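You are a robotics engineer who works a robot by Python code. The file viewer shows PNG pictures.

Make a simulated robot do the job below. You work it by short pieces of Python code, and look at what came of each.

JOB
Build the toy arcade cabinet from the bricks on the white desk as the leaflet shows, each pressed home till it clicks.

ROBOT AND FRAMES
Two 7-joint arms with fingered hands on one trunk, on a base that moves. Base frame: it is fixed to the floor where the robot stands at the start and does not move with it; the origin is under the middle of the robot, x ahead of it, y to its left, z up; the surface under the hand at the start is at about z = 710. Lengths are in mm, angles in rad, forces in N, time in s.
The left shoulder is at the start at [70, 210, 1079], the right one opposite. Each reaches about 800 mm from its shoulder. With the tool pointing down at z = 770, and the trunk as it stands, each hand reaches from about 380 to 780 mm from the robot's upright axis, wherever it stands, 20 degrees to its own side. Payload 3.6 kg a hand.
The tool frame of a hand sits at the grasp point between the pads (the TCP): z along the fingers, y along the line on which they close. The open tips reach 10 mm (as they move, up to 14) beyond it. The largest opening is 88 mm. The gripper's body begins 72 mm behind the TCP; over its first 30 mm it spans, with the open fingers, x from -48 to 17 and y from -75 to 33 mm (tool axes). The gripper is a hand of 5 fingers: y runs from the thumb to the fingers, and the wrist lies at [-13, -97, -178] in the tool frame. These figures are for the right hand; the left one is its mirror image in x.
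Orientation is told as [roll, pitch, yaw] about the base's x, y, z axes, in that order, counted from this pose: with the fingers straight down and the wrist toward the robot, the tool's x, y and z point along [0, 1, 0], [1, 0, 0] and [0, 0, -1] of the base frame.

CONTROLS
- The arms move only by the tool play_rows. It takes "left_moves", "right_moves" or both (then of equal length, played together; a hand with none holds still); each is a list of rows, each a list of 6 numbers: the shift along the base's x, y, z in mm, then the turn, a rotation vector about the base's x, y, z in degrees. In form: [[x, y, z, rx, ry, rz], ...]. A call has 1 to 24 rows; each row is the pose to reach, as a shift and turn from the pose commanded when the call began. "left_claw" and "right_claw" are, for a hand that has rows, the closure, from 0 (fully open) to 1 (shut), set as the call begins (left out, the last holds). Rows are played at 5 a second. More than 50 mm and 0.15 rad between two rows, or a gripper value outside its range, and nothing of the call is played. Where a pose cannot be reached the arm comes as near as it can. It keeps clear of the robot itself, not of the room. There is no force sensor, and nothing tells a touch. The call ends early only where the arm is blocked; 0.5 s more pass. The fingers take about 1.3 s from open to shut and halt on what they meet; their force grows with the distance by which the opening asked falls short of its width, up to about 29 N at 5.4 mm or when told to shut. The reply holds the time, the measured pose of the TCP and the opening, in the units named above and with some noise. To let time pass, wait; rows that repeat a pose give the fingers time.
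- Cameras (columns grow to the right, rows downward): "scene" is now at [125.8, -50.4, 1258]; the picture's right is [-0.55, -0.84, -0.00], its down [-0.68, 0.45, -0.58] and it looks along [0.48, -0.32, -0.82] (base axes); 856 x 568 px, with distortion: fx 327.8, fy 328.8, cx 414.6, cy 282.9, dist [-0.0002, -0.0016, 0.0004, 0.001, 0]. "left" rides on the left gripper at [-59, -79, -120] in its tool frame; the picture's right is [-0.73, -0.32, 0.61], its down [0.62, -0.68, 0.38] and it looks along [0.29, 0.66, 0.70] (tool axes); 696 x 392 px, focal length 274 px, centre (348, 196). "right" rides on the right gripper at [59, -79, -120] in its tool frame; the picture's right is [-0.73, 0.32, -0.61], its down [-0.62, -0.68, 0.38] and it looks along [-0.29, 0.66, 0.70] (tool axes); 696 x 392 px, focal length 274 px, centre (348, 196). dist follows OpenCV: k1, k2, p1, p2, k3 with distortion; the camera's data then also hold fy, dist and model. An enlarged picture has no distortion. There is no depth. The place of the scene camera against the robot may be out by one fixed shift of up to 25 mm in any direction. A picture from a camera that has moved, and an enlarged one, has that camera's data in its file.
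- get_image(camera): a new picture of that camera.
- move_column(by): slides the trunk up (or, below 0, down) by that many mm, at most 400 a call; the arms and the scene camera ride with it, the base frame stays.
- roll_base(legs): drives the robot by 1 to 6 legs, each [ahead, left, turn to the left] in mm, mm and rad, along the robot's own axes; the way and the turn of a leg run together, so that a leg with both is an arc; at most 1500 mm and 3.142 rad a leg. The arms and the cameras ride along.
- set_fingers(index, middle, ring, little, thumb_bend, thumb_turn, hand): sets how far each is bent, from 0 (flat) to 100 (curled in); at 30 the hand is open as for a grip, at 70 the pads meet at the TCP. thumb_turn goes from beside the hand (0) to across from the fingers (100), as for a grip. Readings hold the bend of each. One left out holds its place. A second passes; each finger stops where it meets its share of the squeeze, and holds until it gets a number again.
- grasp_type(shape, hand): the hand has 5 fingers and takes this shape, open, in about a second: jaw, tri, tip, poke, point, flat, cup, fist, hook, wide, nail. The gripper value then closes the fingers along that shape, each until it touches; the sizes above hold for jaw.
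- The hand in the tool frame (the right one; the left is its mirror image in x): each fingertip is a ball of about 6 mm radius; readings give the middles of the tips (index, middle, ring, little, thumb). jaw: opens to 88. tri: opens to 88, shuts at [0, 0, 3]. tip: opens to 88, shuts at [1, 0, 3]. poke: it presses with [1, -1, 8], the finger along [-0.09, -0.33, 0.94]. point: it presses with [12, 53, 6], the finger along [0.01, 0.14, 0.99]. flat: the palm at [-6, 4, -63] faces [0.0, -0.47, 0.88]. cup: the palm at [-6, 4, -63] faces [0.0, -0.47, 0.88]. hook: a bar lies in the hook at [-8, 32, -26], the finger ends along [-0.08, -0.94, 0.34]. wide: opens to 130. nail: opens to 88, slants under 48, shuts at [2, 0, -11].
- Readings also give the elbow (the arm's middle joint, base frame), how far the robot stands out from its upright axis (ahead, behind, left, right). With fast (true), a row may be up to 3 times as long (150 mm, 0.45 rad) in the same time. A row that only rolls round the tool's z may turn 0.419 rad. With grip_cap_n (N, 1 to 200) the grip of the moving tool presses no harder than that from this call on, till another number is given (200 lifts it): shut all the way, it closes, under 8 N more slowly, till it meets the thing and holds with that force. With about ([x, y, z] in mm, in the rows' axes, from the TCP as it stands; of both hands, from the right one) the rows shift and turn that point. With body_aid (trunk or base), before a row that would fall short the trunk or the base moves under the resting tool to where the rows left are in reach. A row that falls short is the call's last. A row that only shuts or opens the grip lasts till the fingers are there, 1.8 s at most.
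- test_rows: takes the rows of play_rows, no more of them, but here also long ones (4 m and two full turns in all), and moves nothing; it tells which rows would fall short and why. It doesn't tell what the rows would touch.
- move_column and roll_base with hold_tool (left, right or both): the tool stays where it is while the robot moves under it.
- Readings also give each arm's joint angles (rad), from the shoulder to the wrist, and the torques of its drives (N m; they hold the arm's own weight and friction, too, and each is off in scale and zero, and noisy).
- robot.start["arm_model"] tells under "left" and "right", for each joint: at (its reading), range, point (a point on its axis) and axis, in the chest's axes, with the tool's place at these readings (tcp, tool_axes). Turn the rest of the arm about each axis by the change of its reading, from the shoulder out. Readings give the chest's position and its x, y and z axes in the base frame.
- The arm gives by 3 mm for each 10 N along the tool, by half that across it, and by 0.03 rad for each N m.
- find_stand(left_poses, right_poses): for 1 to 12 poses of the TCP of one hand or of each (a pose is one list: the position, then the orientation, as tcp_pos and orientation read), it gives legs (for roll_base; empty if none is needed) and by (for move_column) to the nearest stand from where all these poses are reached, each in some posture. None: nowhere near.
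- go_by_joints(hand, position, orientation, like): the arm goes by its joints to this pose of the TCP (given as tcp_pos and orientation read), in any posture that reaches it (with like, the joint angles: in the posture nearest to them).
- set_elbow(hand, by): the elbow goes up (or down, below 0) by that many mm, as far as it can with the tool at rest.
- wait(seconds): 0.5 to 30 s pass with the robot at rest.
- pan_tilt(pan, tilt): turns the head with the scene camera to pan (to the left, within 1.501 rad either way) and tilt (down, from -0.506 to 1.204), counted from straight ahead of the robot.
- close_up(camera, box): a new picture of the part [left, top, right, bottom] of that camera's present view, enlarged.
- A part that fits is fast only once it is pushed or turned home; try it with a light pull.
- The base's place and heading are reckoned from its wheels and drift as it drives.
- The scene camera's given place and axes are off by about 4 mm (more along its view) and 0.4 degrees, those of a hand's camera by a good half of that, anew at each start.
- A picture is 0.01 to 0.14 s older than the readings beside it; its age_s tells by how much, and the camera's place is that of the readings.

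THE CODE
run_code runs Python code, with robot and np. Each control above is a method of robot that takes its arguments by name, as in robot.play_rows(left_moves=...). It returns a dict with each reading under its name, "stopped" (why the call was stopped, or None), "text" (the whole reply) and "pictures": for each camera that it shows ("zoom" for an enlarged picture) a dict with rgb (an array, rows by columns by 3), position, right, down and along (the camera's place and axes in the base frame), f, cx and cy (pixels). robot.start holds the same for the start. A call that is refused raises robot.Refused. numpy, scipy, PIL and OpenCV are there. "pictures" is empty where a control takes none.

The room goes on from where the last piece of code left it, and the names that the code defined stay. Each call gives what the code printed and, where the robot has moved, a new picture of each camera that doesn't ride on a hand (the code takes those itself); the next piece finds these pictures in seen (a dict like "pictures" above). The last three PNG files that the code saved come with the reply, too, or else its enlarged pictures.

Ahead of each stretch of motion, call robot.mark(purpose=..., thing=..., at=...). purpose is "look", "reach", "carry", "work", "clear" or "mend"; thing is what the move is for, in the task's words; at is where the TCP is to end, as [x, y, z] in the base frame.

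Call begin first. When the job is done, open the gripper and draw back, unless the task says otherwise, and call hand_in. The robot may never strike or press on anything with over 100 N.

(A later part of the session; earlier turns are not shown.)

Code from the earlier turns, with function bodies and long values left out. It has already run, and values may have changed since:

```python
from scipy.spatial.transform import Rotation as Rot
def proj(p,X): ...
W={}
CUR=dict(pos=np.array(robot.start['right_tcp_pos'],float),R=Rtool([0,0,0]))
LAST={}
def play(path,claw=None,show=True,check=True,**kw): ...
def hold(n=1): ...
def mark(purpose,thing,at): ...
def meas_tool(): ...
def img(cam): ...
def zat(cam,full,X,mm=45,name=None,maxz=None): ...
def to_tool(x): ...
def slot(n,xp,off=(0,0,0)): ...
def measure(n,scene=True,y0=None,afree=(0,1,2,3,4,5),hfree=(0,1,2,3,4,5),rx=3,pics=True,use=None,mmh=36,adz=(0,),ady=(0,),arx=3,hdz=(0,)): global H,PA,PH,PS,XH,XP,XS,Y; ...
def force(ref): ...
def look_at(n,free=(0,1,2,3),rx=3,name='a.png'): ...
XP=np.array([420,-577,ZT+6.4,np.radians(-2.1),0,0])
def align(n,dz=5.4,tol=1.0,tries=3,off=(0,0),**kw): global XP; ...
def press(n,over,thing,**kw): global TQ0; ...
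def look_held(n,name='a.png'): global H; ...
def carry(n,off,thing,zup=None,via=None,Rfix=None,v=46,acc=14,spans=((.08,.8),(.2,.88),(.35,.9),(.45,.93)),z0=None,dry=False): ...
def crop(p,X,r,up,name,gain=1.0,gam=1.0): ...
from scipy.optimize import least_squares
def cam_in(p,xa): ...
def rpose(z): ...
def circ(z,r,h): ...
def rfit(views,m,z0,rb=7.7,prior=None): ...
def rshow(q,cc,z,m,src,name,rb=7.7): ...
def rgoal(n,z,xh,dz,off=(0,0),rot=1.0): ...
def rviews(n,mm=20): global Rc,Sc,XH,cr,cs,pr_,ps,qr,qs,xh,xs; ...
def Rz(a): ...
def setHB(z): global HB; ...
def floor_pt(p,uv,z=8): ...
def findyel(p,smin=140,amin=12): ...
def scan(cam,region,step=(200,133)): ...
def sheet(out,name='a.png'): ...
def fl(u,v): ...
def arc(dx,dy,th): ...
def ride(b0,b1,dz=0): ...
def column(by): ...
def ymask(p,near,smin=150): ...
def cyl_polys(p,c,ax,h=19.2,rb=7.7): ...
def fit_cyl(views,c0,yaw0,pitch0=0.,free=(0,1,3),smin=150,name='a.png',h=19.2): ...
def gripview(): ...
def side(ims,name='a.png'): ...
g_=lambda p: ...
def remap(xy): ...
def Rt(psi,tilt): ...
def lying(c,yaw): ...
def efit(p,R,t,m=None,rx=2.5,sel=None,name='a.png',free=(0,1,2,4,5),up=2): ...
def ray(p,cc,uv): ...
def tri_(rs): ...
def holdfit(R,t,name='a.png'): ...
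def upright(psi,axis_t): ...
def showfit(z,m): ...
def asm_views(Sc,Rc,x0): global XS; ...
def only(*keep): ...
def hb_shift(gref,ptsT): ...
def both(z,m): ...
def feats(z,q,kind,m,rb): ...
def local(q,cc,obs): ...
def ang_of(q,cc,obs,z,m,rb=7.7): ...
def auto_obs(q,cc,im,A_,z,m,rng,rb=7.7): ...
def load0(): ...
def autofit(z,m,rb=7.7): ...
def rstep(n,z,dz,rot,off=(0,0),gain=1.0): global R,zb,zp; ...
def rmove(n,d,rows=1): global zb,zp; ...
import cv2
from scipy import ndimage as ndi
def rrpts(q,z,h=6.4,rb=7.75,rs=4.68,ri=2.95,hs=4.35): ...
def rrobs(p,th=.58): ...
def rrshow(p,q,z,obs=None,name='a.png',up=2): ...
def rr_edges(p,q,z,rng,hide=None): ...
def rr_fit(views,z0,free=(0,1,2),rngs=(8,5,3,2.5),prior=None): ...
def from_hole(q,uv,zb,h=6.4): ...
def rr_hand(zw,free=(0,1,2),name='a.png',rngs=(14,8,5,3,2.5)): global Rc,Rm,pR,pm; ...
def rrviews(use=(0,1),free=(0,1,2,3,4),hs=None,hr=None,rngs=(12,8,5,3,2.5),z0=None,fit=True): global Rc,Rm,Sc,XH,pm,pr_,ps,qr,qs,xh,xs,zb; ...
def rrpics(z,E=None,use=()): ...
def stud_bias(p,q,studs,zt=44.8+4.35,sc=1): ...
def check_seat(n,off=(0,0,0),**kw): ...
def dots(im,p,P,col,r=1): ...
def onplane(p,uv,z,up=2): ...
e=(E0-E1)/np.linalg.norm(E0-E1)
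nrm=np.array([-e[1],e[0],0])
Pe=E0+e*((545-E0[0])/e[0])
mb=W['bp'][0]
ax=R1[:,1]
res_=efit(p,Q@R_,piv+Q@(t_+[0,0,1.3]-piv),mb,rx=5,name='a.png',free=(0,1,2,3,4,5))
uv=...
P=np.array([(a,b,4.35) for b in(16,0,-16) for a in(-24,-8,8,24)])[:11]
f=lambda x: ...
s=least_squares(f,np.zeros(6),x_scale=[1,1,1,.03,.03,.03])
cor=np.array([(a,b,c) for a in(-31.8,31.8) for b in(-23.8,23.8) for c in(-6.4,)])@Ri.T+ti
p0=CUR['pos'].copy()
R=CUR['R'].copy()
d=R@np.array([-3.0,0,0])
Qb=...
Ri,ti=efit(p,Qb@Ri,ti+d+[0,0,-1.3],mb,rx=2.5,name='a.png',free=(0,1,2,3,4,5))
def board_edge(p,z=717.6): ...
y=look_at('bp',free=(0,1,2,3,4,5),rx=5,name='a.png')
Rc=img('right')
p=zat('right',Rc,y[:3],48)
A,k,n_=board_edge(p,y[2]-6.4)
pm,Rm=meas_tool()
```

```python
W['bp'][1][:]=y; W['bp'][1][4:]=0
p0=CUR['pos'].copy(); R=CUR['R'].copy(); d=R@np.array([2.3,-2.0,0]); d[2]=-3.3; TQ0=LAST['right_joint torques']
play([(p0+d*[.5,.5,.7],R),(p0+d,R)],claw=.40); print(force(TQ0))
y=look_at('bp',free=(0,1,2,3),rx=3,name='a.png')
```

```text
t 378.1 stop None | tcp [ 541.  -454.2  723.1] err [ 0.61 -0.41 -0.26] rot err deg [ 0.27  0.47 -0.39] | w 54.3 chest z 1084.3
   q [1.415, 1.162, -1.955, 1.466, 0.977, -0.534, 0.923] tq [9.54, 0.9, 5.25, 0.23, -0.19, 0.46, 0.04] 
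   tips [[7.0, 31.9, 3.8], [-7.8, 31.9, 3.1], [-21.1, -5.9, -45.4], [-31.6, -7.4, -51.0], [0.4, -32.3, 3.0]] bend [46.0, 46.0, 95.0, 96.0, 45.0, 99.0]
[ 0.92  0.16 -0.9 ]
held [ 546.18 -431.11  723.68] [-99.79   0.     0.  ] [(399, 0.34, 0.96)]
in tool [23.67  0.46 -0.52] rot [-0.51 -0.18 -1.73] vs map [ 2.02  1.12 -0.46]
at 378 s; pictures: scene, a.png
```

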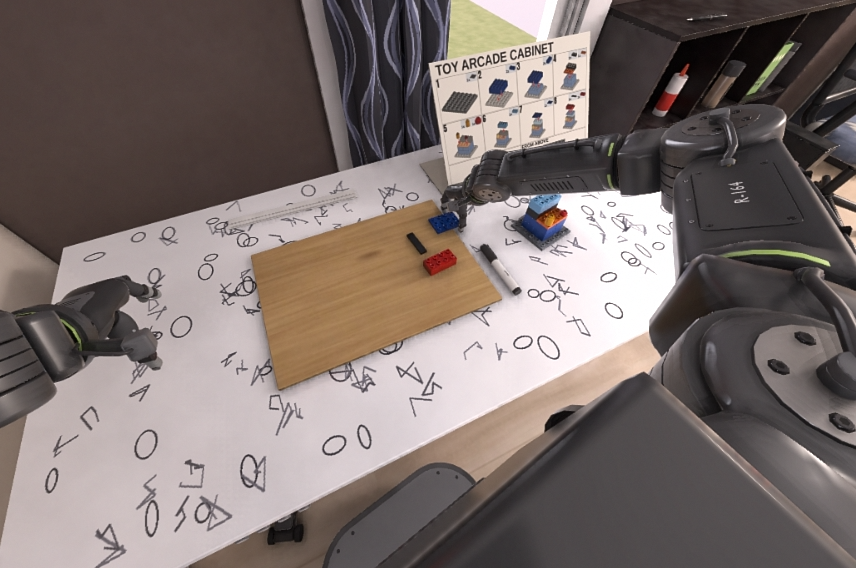

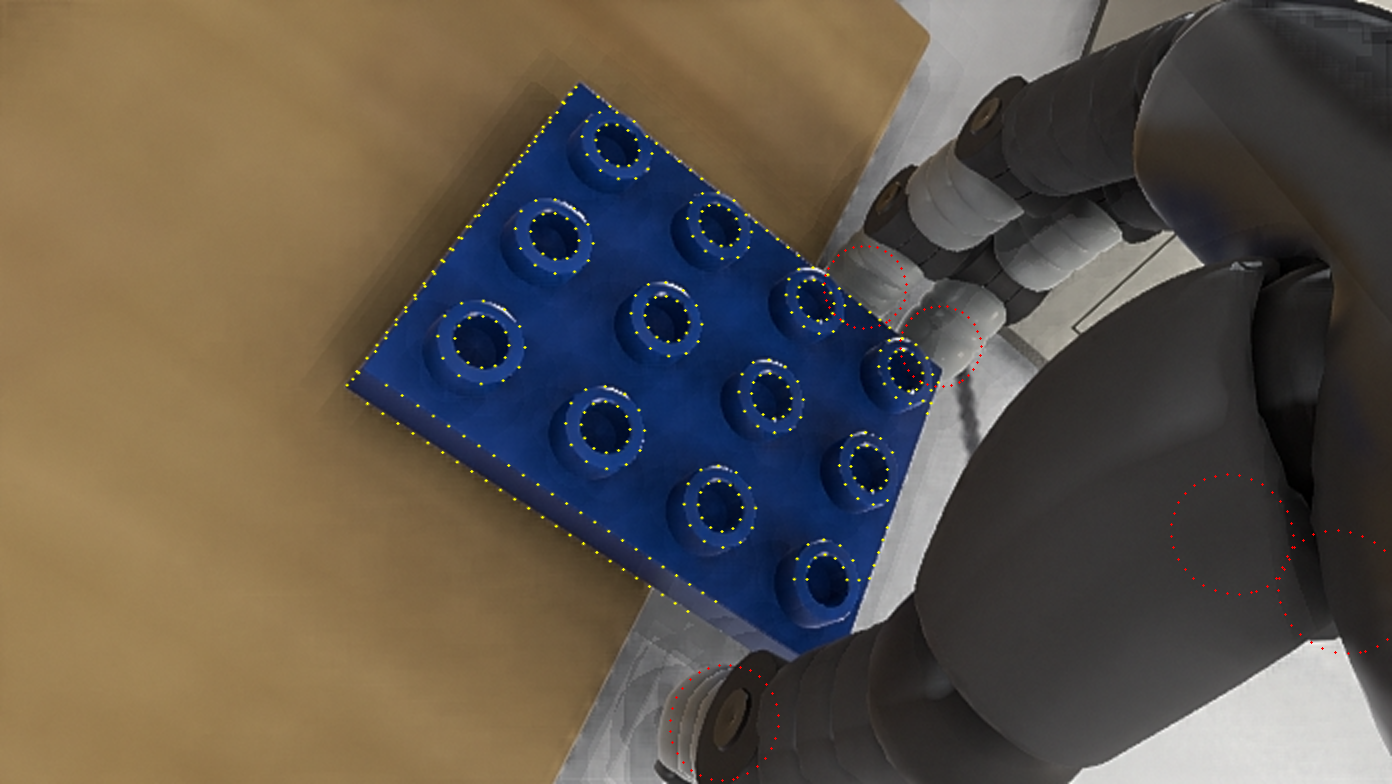

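```python
W['bp'][1][:]=y
play(hold(2),claw=1.0,grip_cap_n=5)
y=look_at('bp',free=(0,1,2,3,4,5),rx=3,name='a.png'); H=to_tool(y)
Rc=img('right'); p=zat('right',Rc,y[:3],48); A,k,n_=board_edge(p,y[2]-6.4); s_in=(y[:3]-A)@nrm; print('centre inside',s_in)
p0=CUR['pos'].copy(); d=-nrm*min(7.5,s_in-4.3)
mark('carry','the blue plate (slid to the edge of the board to get a grip)',p0+d)
play([(p0+d*s,R) for s in (.35,.8,1)])
y=look_held('bp',name='b.png')
Rc=img('right'); p=zat('right',Rc,y[:3],48); A,k,n_=board_edge(p,717.4); pm,Rm=meas_tool(); print('edge in tool',Rm.T@(A-pm),'centre inside',(y[:3]-A)@nrm)
```

```text
t 379.8 stop None | tcp [ 541.  -454.3  723.1] err [ 0.61 -0.51 -0.26] rot err deg [ 0.27  0.47 -0.39] | w 42.4 chest z 1084.3
   q [1.415, 1.162, -1.955, 1.466, 0.977, -0.534, 0.923] tq [9.86, 1.18, 5.05, 0.36, -0.19, 0.47, 0.04] 
   tips [[7.0, 25.1, 3.2], [-6.6, 26.5, 4.6], [-20.8, -6.0, -50.8], [-29.8, -7.2, -56.8], [0.0, -29.8, 2.3]] bend [52.0, 52.0, 99.0, 100.0, 49.0, 100.0]
held [ 544.1  -430.47  724.38] [-102.07    0.98    0.3 ] [(392, 0.35, 0.97)]
in tool [23.97 -1.73 -1.19] rot [-0.02  0.73  0.55] vs map [-2.08  0.63  0.69]
centre inside 9.873569460589625
t 380.8 stop None | tcp [ 540.2 -460.9  723.6] err [ 0.88 -1.64  0.24] rot err deg [ 0.27  0.47 -0.27] | w 41.9 chest z 1084.3
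   q [1.414, 1.168, -1.957, 1.454, 0.995, -0.522, 0.901] tq [9.86, 1.53, 5.02, 0.18, -0.13, 0.48, 0.01] 
   tips [[8.0, 26.0, 4.1], [-6.6, 26.5, 4.6], [-21.6, -5.2, -52.7], [-31.2, -4.9, -58.0], [1.0, -30.0, 2.0]] bend [51.0, 51.0, 100.0, 100.0, 50.0, 100.0]
held [ 543.64 -437.04  725.6 ] [-102.12    2.52    0.44] [(392, 0.32, 0.92)]
in tool [24.07 -1.37 -1.91] rot [0.43 2.21 0.7 ] vs map [0.39 0.02 0.72]
edge in tool [19.27  0.78  6.25] centre inside 4.789643666405924
at 381 s; pictures: scene, a.png, b.png
```

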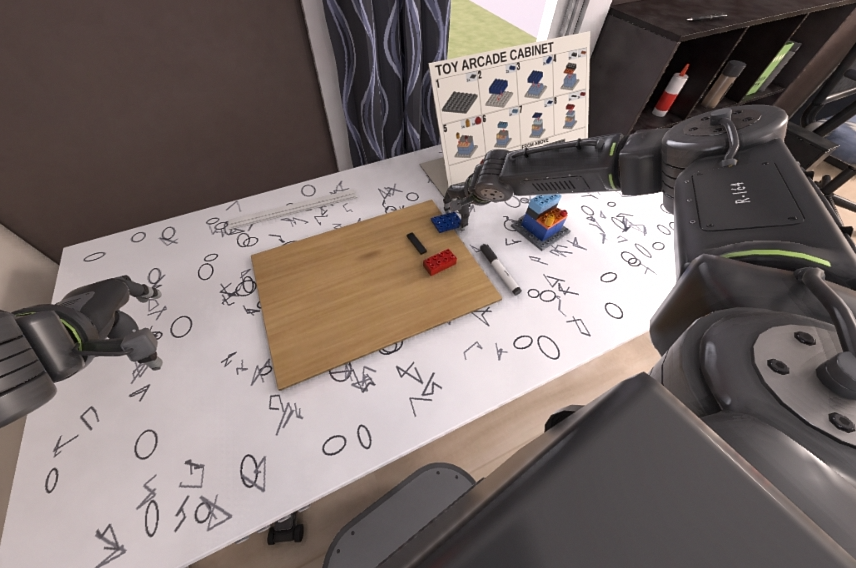

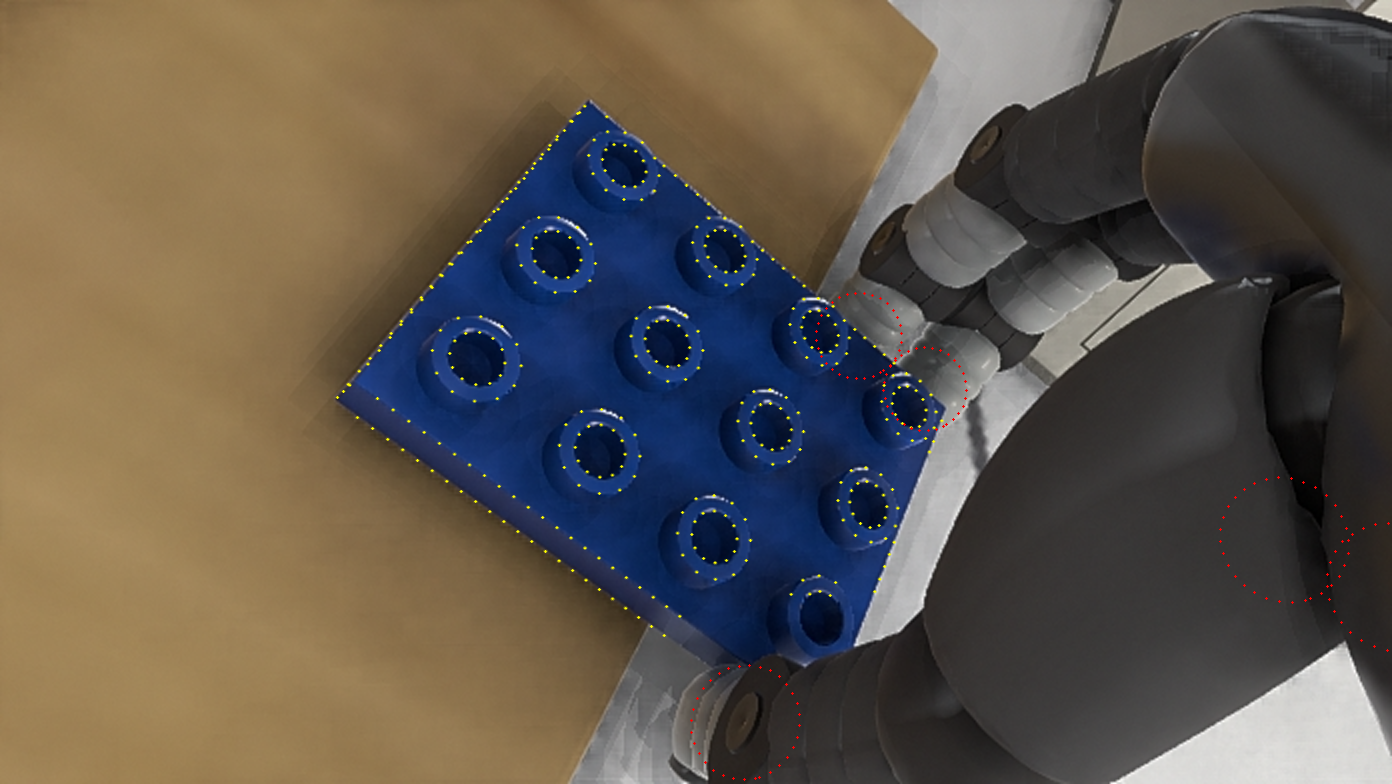

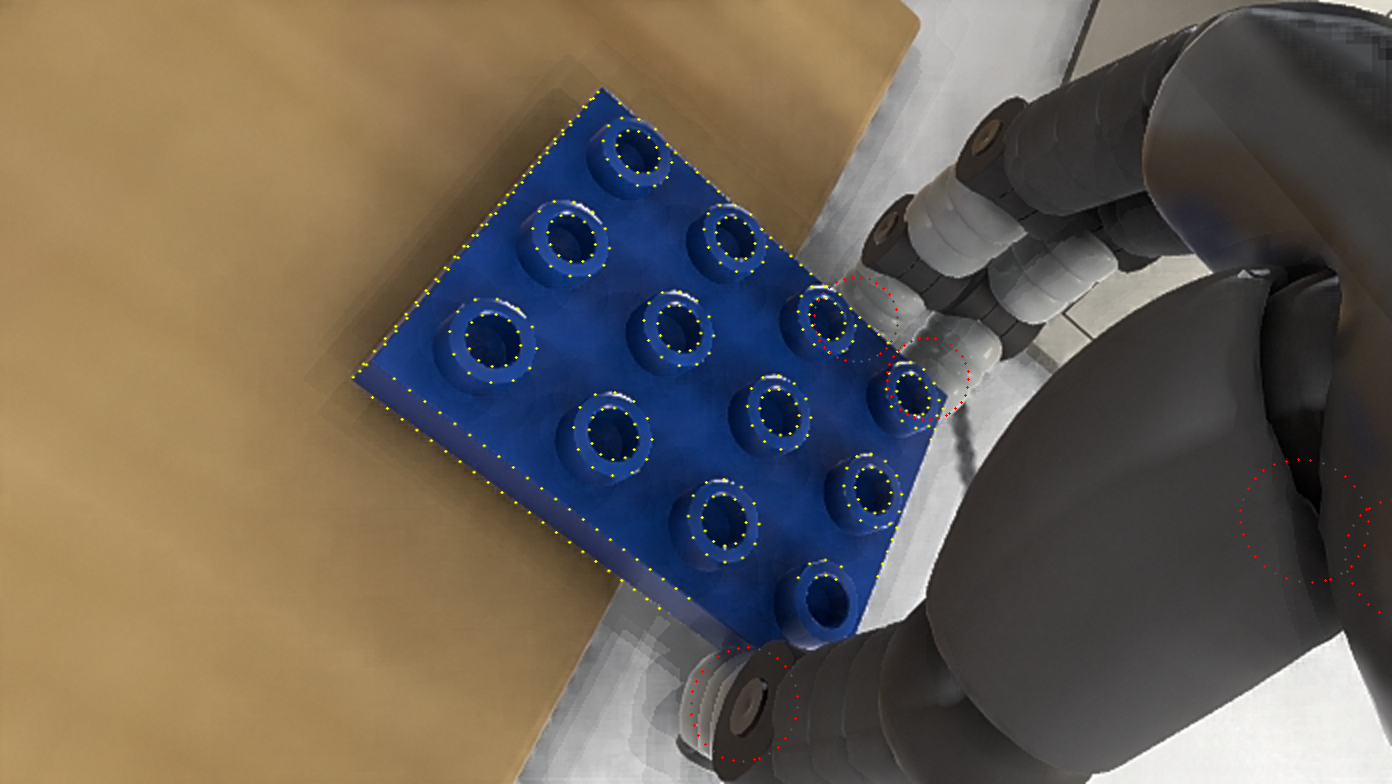

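```python
p0=CUR['pos'].copy(); d=R@np.array([5.8,-.8,0]); d[2]=.6
mark('reach','the blue plate',p0+d)
play([(p0,R),(p0,R),(p0+d*.5,R),(p0+d,R)],claw=.37,grip_cap_n=15)
W['bp'][1][:]=[543.6,-437,724,np.radians(-102),0,0]
y=look_at('bp',free=(0,1,2,3,4,5),rx=3,name='a.png')
```

```text
t 382.9 stop None | tcp [ 538.6 -454.4  724.3] err [-1.05 -0.98  0.34] rot err deg [ 0.16  0.49 -0.39] | w 56.6 chest z 1084.3
   q [1.412, 1.166, -1.95, 1.473, 0.97, -0.539, 0.929] tq [9.47, 1.53, 5.34, 0.32, -0.25, 0.37, 0.05] 
   tips [[7.2, 32.7, 5.2], [-6.9, 34.4, 3.7], [-20.1, -6.6, -46.5], [-29.9, -7.5, -52.3], [-0.2, -34.5, 3.1]] bend [45.0, 44.0, 95.0, 96.0, 44.0, 99.0]
held [ 542.37 -436.13  724.82] [-102.15   -0.21    0.19] [(366, 0.32, 0.9)]
in tool [18.66  0.04 -0.5 ] rot [-0.37 -0.3   0.63] vs map [-1.23  0.87  0.82]
at 383 s; pictures: scene, a.png
```

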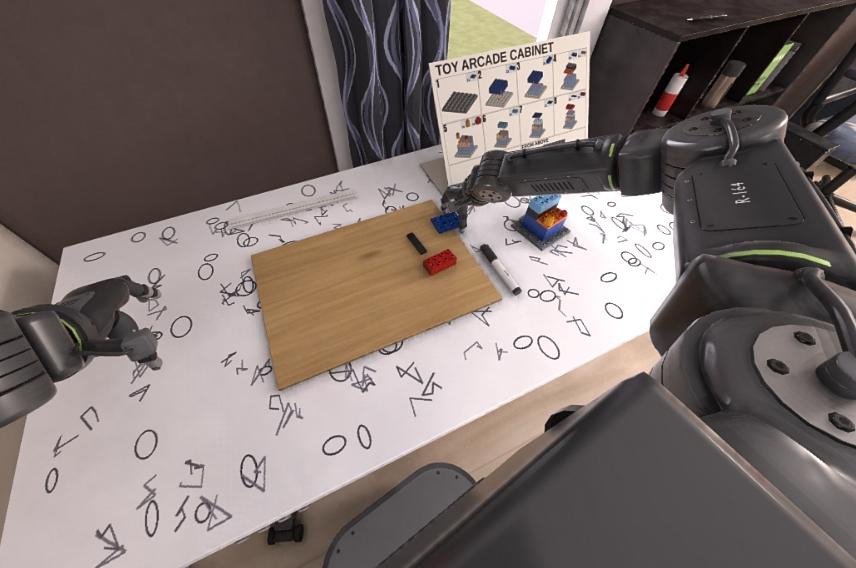

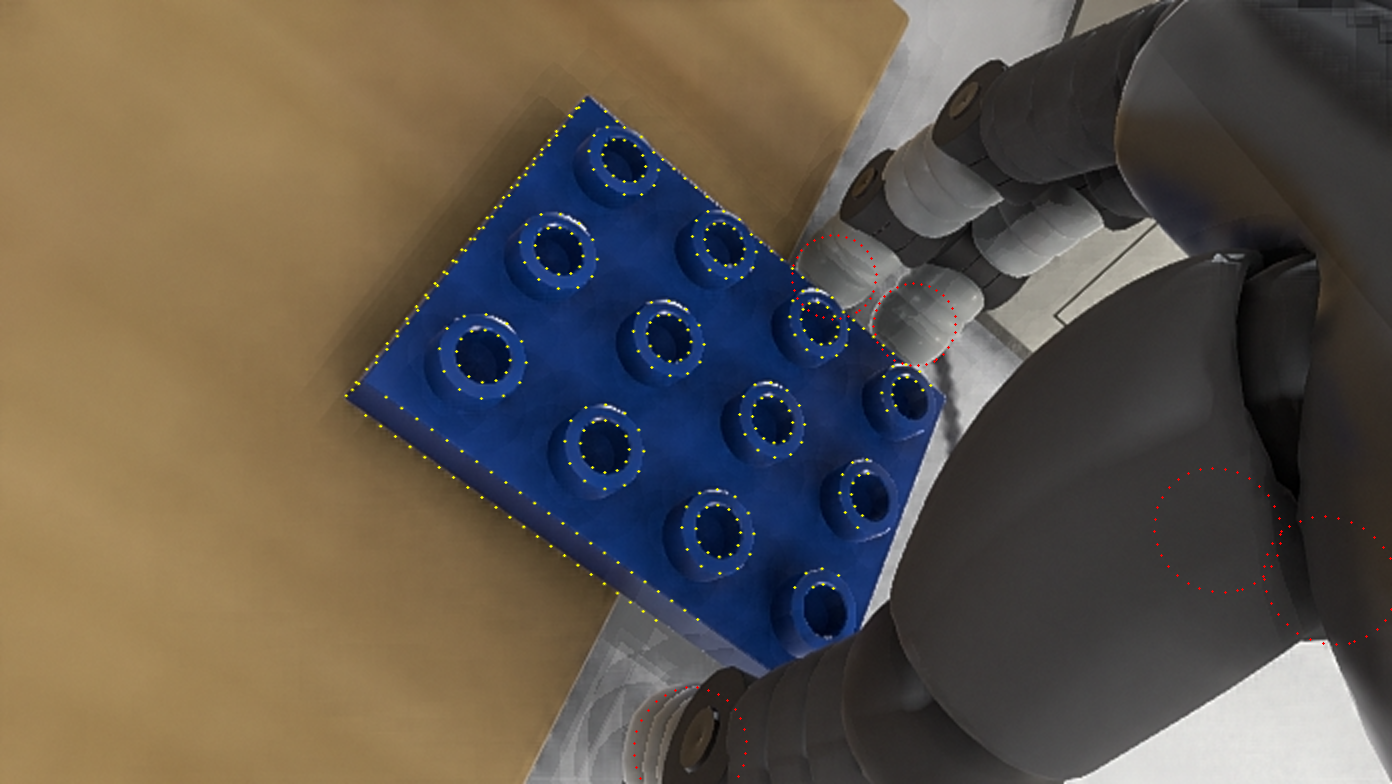

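```python
W['bp'][1][:]=y; W['bp'][1][4:]=0
p0=CUR['pos'].copy(); play([(p0+[0,0,.8],R)]*4,claw=1.0,grip_cap_n=15)
y=look_at('bp',free=(0,1,2,3,4,5),rx=3,name='a.png'); H=to_tool(y)
```

```text
t 384.6 stop None | tcp [ 538.6 -454.3  724.3] err [-1.05 -0.88 -0.46] rot err deg [ 0.27  0.47 -0.39] | w 40.0 chest z 1084.3
   q [1.412, 1.166, -1.95, 1.473, 0.97, -0.538, 0.929] tq [9.63, 1.34, 5.0, 0.19, -0.21, 0.48, 0.03] 
   tips [[7.8, 26.5, 3.1], [-7.0, 25.8, 3.2], [-20.4, -5.6, -51.9], [-31.2, -6.1, -56.9], [0.5, -28.0, 2.2]] bend [51.0, 51.0, 100.0, 100.0, 53.0, 100.0]
held [ 542.19 -436.13  725.06] [-103.09   -0.83    0.18] [(356, 0.35, 0.97)]
in tool [18.52 -0.12 -0.7 ] rot [-0.52 -1.01  1.58] vs map [-0.18  0.    0.24]
at 385 s; pictures: scene, a.png
```

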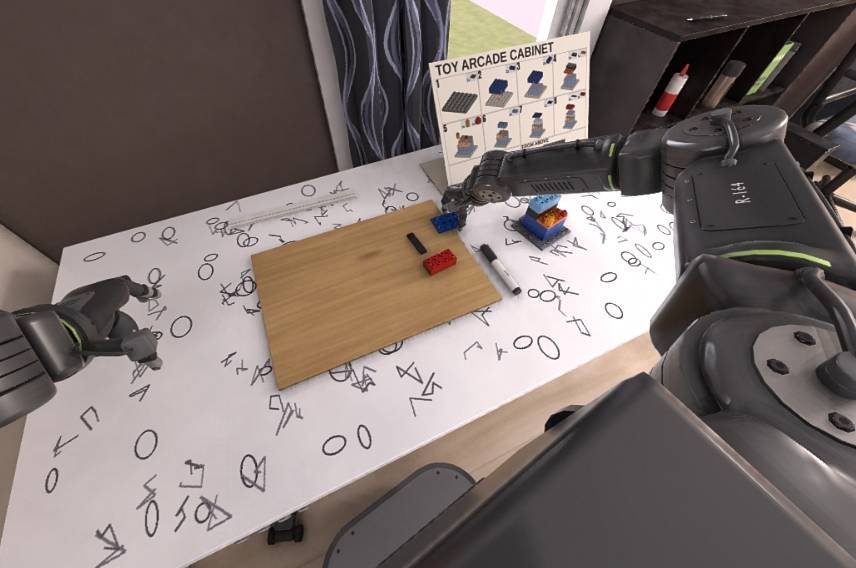

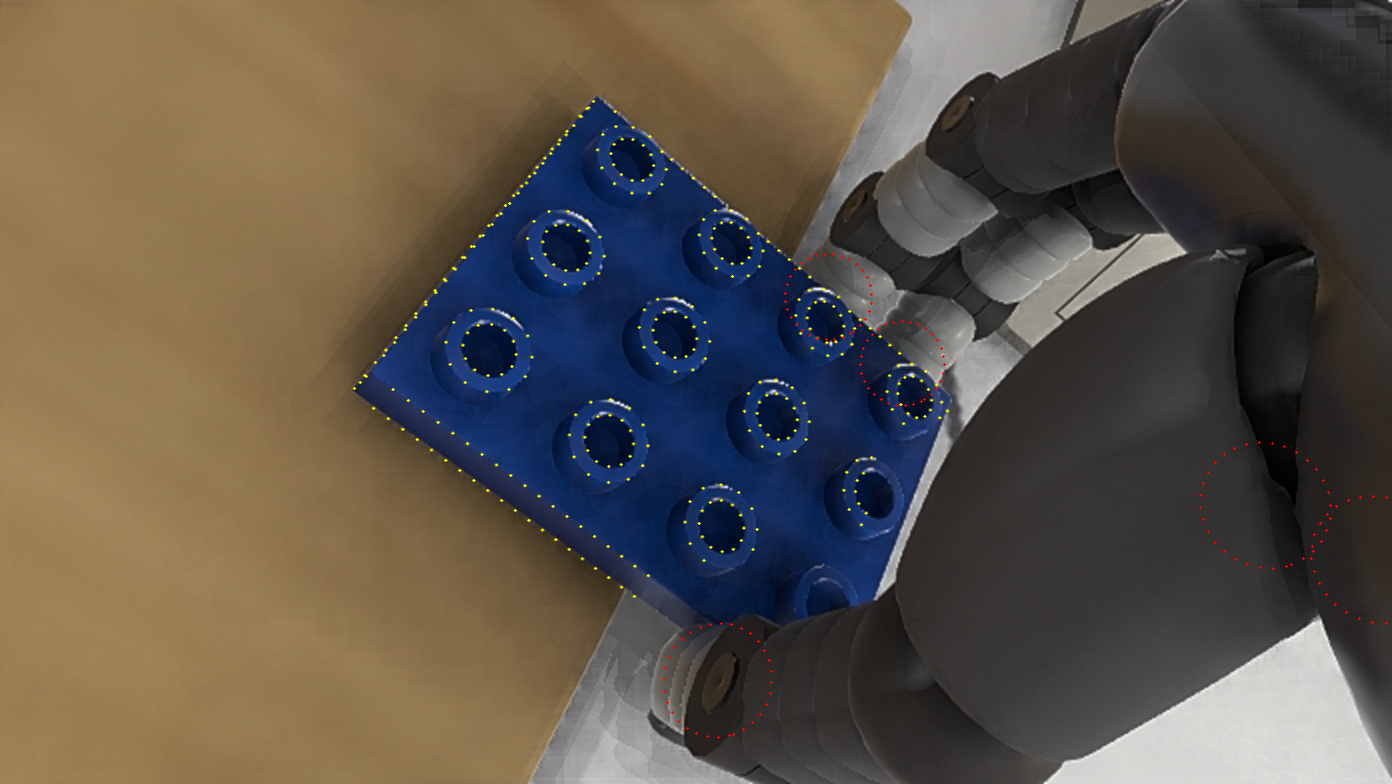

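```python
H0=H; p0=CUR['pos'].copy()
mark('carry','the blue plate',slot('bp',XP)[1]+[0,-18,0])
play([(p0+[0,0,z],R) for z in (4,12,22)])
y=look_held('bp',name='c.png')
XH=XP.copy()
if np.linalg.norm(H[1]-H0[1])<1.5:
    carry('bp',(0,0,8),'the blue plate',zup=828,z0=795,v=40,acc=10); measure('bp')
```

```text
t 385.7 stop None | tcp [ 539.2 -453.1  745.8] err [-0.45  0.32 -0.96] rot err deg [ 0.16  0.49 -0.39] | w 39.9 chest z 1084.3
   q [1.456, 1.201, -1.932, 1.52, 1.009, -0.593, 0.883] tq [10.07, 0.9, 5.48, -0.05, -0.17, 0.45, 0.0] 
   tips [[7.2, 26.7, 3.4], [-7.1, 27.4, 3.1], [-20.6, -3.9, -55.3], [-31.0, -4.7, -58.9], [0.5, -28.0, 2.2]] bend [51.0, 51.0, 100.0, 100.0, 54.0, 100.0]
held [ 542.93 -434.89  746.02] [-102.96   -2.27    0.61] [(353, 0.28, 0.99)]
in tool [18.59  0.02 -0.2 ] rot [-0.4  -2.39  1.45] vs map [ 0.14  0.04 -0.5 ]
[ 417.81 -624.56  805.65] [2.4  0.37 2.27]
(0.08, 0.8) 12 every row is in reach
right fingertips at the last pose, as now bent (base frame): [[444.0, -616.0, 802.0], [445.0, -630.0, 802.0], [415.0, -648.0, 86
t 388.6 stop None | tcp [ 417.6 -625.9  805.2] err [-0.21 -1.34 -0.45] rot err deg [-0.18  0.37  0.03] | w 39.9 chest z 1085.9
   q [1.485, 1.588, -1.826, 1.279, 2.08, -0.698, -0.618] tq [4.87, 1.31, 5.31, 0.24, 0.05, 0.64, 0.06] 
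   tips [[7.2, 26.7, 3.4], [-7.1, 27.4, 3.1], [-20.6, -3.9, -55.3], [-31.0, -4.7, -58.9], [-0.5, -28.1, 1.9]] bend [51.0, 51.0, 100.0, 100.0, 55.0, 100.0]
held [ 416.83 -607.53  805.99] [-88.88  -0.38   0.64] [(355, 0.3, 0.94)]
asm [ 408.32 -605.85  715.22] yaw [0.7  0.04 0.2 ] n 1158 med 0.37 in 0.93
hand only: REL bp top [ 0.18 -1.72  7.6 ] bottom [ 0.13 -1.76  7.6 ] rot [-0.41  0.45  0.41]
asm [ 408.9  -606.26  715.23] yaw [0.74 0.04 0.2 ] n 1082 med 0.45 in 0.88
held [ 416.46 -607.45  806.47] [-88.79  -0.11   0.83] [(353, 0.36, 0.83), (398, 0.33, 0.91)]
both:      REL bp top [-0.19 -1.63  8.08] bottom [-0.26 -1.64  8.08] rot [-0.14  0.63  0.5 ]
in hand [18.52 -0.42 -0.54] asm moved [-0.78  0.27 -0.21] -0.11
at 389 s; pictures: scene, c.png, b.png, a.png
```

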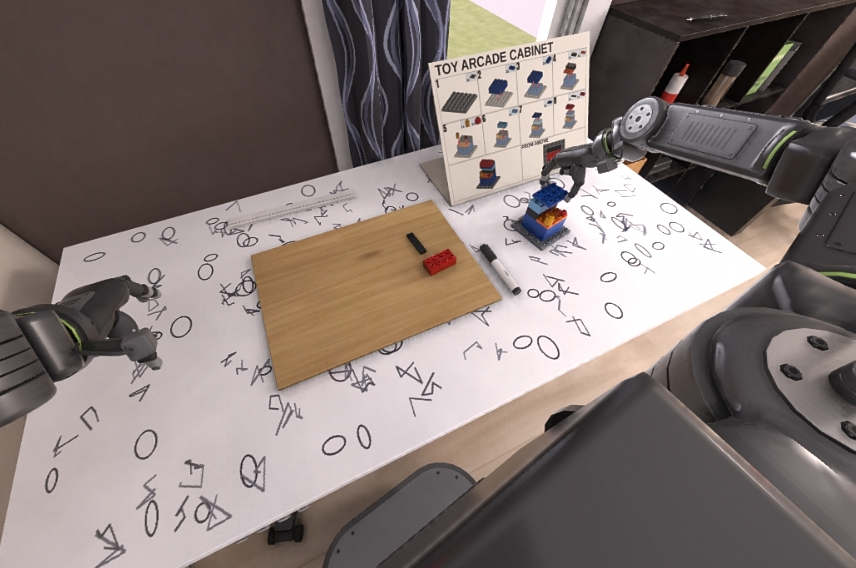

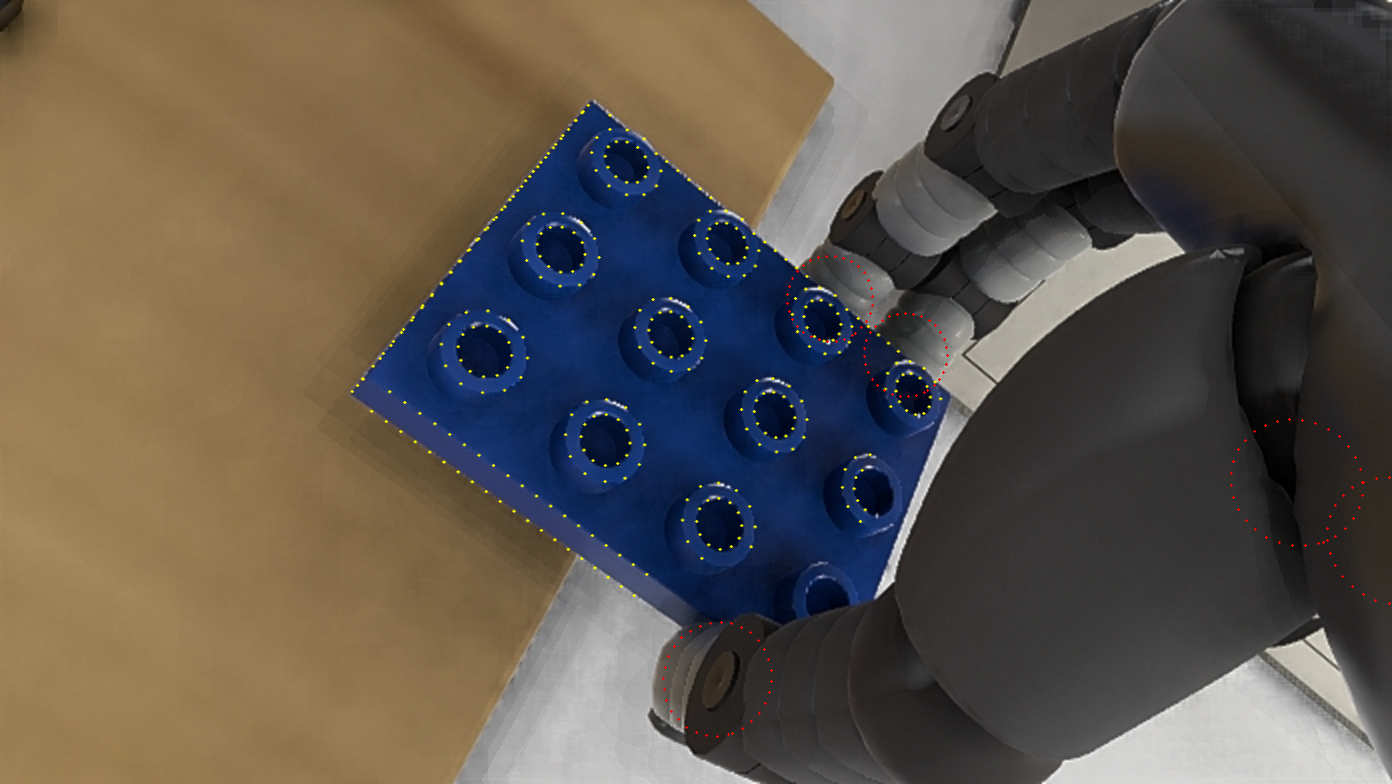

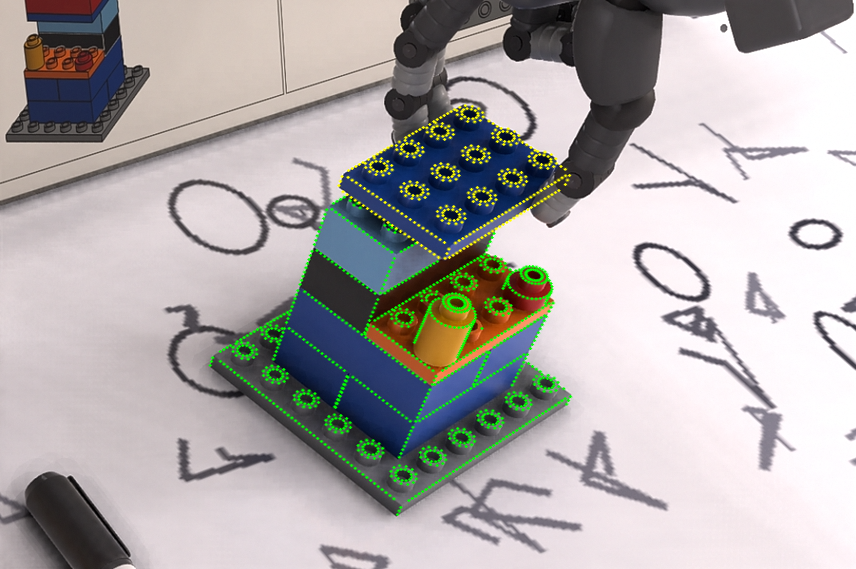

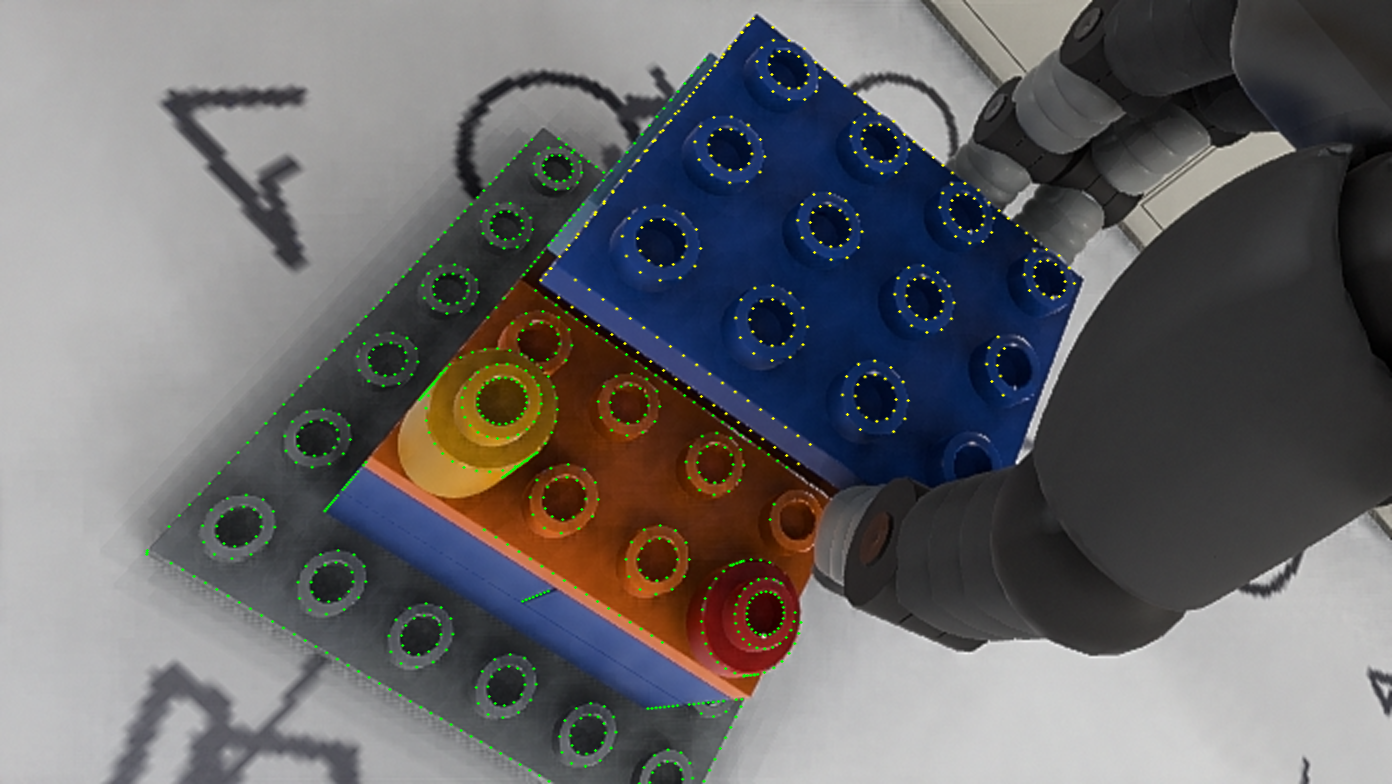

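```python
ok=align('bp',dz=5.5,tol=.6,tries=2); print(ok)
```

```text
move [ 0.01  1.63 -2.61]
held [ 416.83 -606.67  803.78] [-89.42  -0.07   0.03] [(353, 0.33, 0.94)]
asm [ 408.17 -606.68  715.12] yaw [0.67 0.23 0.14] n 1071 med 0.36 in 0.92
hand only: REL bp top [0.44 0.27 5.48] bottom [0.45 0.24 5.48] rot [-0.3  -0.11 -0.08]
asm [ 409.17 -606.41  715.  ] yaw [0.78 0.23 0.14] n 1059 med 0.41 in 0.9
held [ 416.63 -606.64  804.01] [-89.38   0.06   0.13] [(352, 0.28, 0.9), (396, 0.29, 0.94)]
both:      REL bp top [0.24 0.3  5.71] bottom [0.24 0.28 5.71] rot [-0.17 -0.01 -0.05]
in hand [18.51 -0.32 -0.41] asm moved [-0.14 -0.83 -0.31] -0.04
True
at 390 s; pictures: scene, a.png
```

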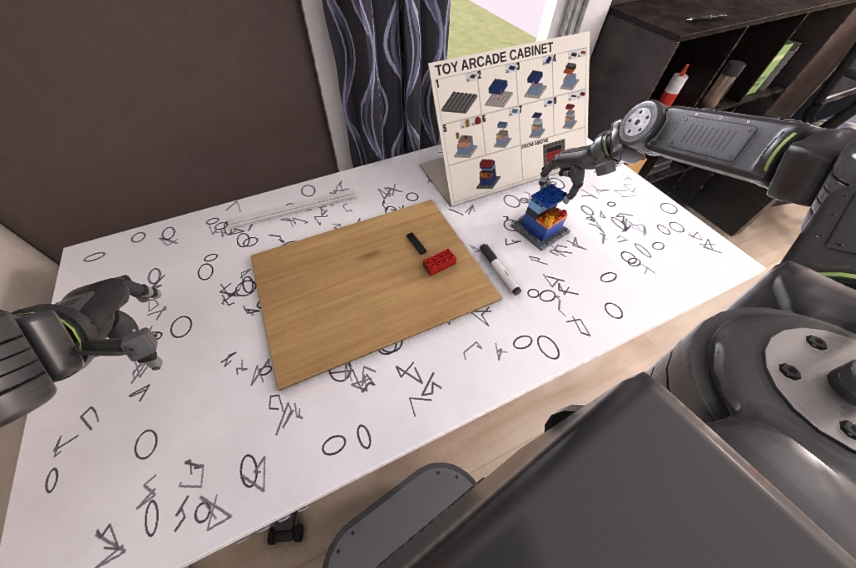

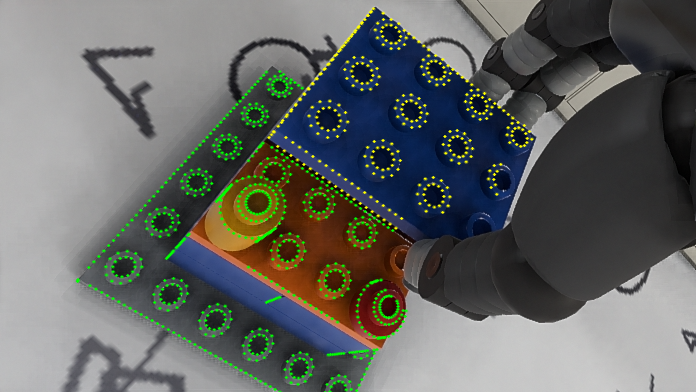

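```python
press('bp',-0.8,'the blue plate')
```

```text
[-0.25 -0.27 -4.91]
t 390.5 stop None | tcp [ 416.9 -622.6  801.3] err [-0.67  0.6   3.17] rot err deg [-0.06  0.26 -0.16] | w 39.6 chest z 1084.8
   q [1.471, 1.593, -1.834, 1.295, 2.096, -0.66, -0.618] tq [2.79, 0.76, 2.91, 0.11, -0.03, -0.19, 0.0] 
   tips [[7.2, 26.7, 3.4], [-7.1, 27.4, 3.1], [-20.6, -3.9, -55.3], [-31.0, -4.7, -58.9], [-0.5, -28.1, 1.9]] bend [51.0, 51.0, 100.0, 100.0, 55.0, 100.0]
F [-1.5   0.8  -4.86]
held [ 416.46 -604.35  803.  ] [-89.42  -0.08   0.07] [(353, 0.36, 0.93)]
asm [ 407.99 -605.37  716.02] yaw [0.57 0.25 0.22] n 1033 med 0.32 in 0.93
hand only: REL bp top [0.15 1.32 3.81] bottom [0.16 1.28 3.81] rot [-0.34 -0.15  0.01]
asm [ 409.06 -606.45  715.03] yaw [0.76 0.25 0.22] n 1049 med 0.41 in 0.88
held [ 416.15 -604.28  803.37] [-89.4   -0.     0.17] [(351, 0.33, 0.82), (397, 0.32, 0.94)]
both:      REL bp top [-0.16  1.39  4.18] bottom [-0.16  1.36  4.18] rot [-0.25 -0.05  0.03]
in hand [18.41 -0.24 -1.28] asm moved [-0.33  0.48  0.59] -0.13
at 390 s; pictures: scene, b.png, a.png
```

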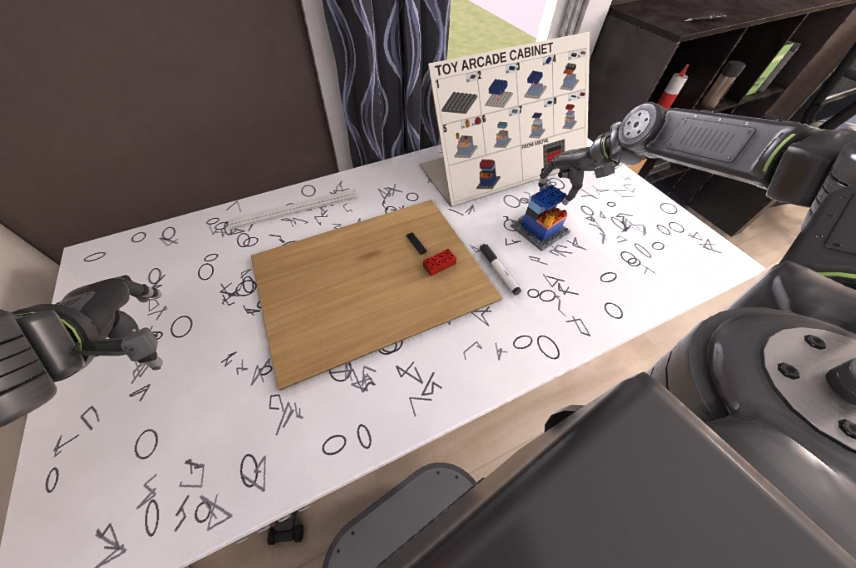

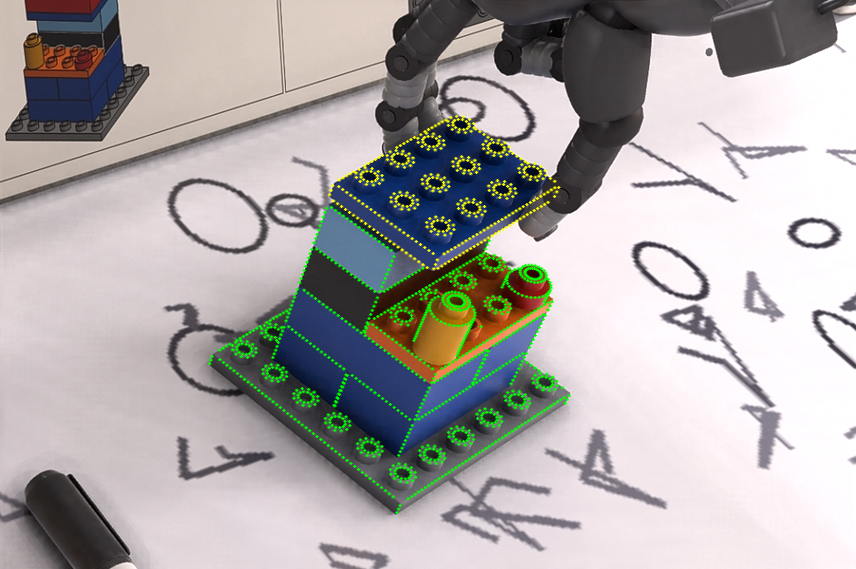

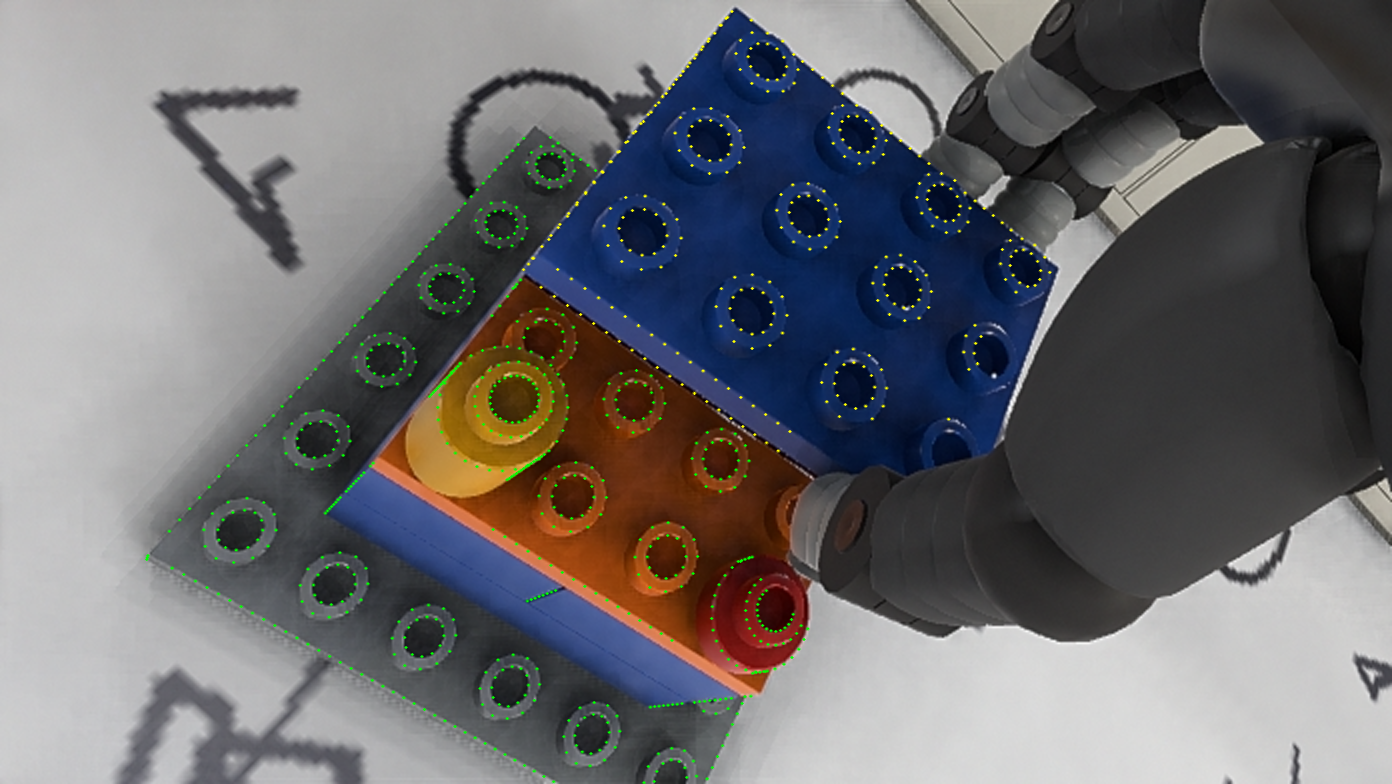

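```python
p0=CUR['pos'].copy(); R=CUR['R'].copy()
play([(p0+[0,-.7,2.0],R),(p0+[0,-1.6,1.6],R)]); print(force(TQ0))
measure('bp',hdz=(0,-1.5,1.5),ady=(-1,0,1),pics=False)
```

```text
t 391.2 stop None | tcp [ 418.1 -623.8  801.3] err [0.53 1.   1.57] rot err deg [-0.07  0.32 -0.04] | w 39.5 chest z 1084.7
   q [1.47, 1.59, -1.834, 1.286, 2.103, -0.665, -0.627] tq [4.43, 1.15, 4.29, -0.34, -0.07, 0.52, -0.04] 
   tips [[7.2, 26.7, 3.4], [-6.6, 26.5, 2.4], [-20.6, -3.9, -55.3], [-31.0, -4.7, -58.9], [-0.5, -28.1, 1.9]] bend [51.0, 51.0, 100.0, 100.0, 55.0, 100.0]
[-0.62 -0.59 -1.5 ]
held [ 417.38 -605.06  803.07] [-89.78   0.52   0.02] [(353, 0.3, 0.93)]
asm [ 408.99 -604.77  716.41] yaw [0.33 0.24 0.14] n 1015 med 0.33 in 0.92
hand only: REL bp top [0.17 0.03 3.48] bottom [0.18 0.06 3.48] rot [ 0.27 -0.12 -0.12]
asm [ 408.84 -605.72  715.13] yaw [0.5  0.24 0.14] n 1051 med 0.4 in 0.89
held [ 417.2  -605.02  803.26] [-89.7    0.69   0.06] [(352, 0.3, 0.89), (401, 0.35, 0.91)]
both:      REL bp top [-0.01  0.07  3.67] bottom [0.   0.12 3.67] rot [ 0.45 -0.09 -0.04]
in hand [18.86 -0.34 -1.15] asm moved [0.68 1.08 0.98] -0.37
at 391 s; pictures: scene, a.png
```

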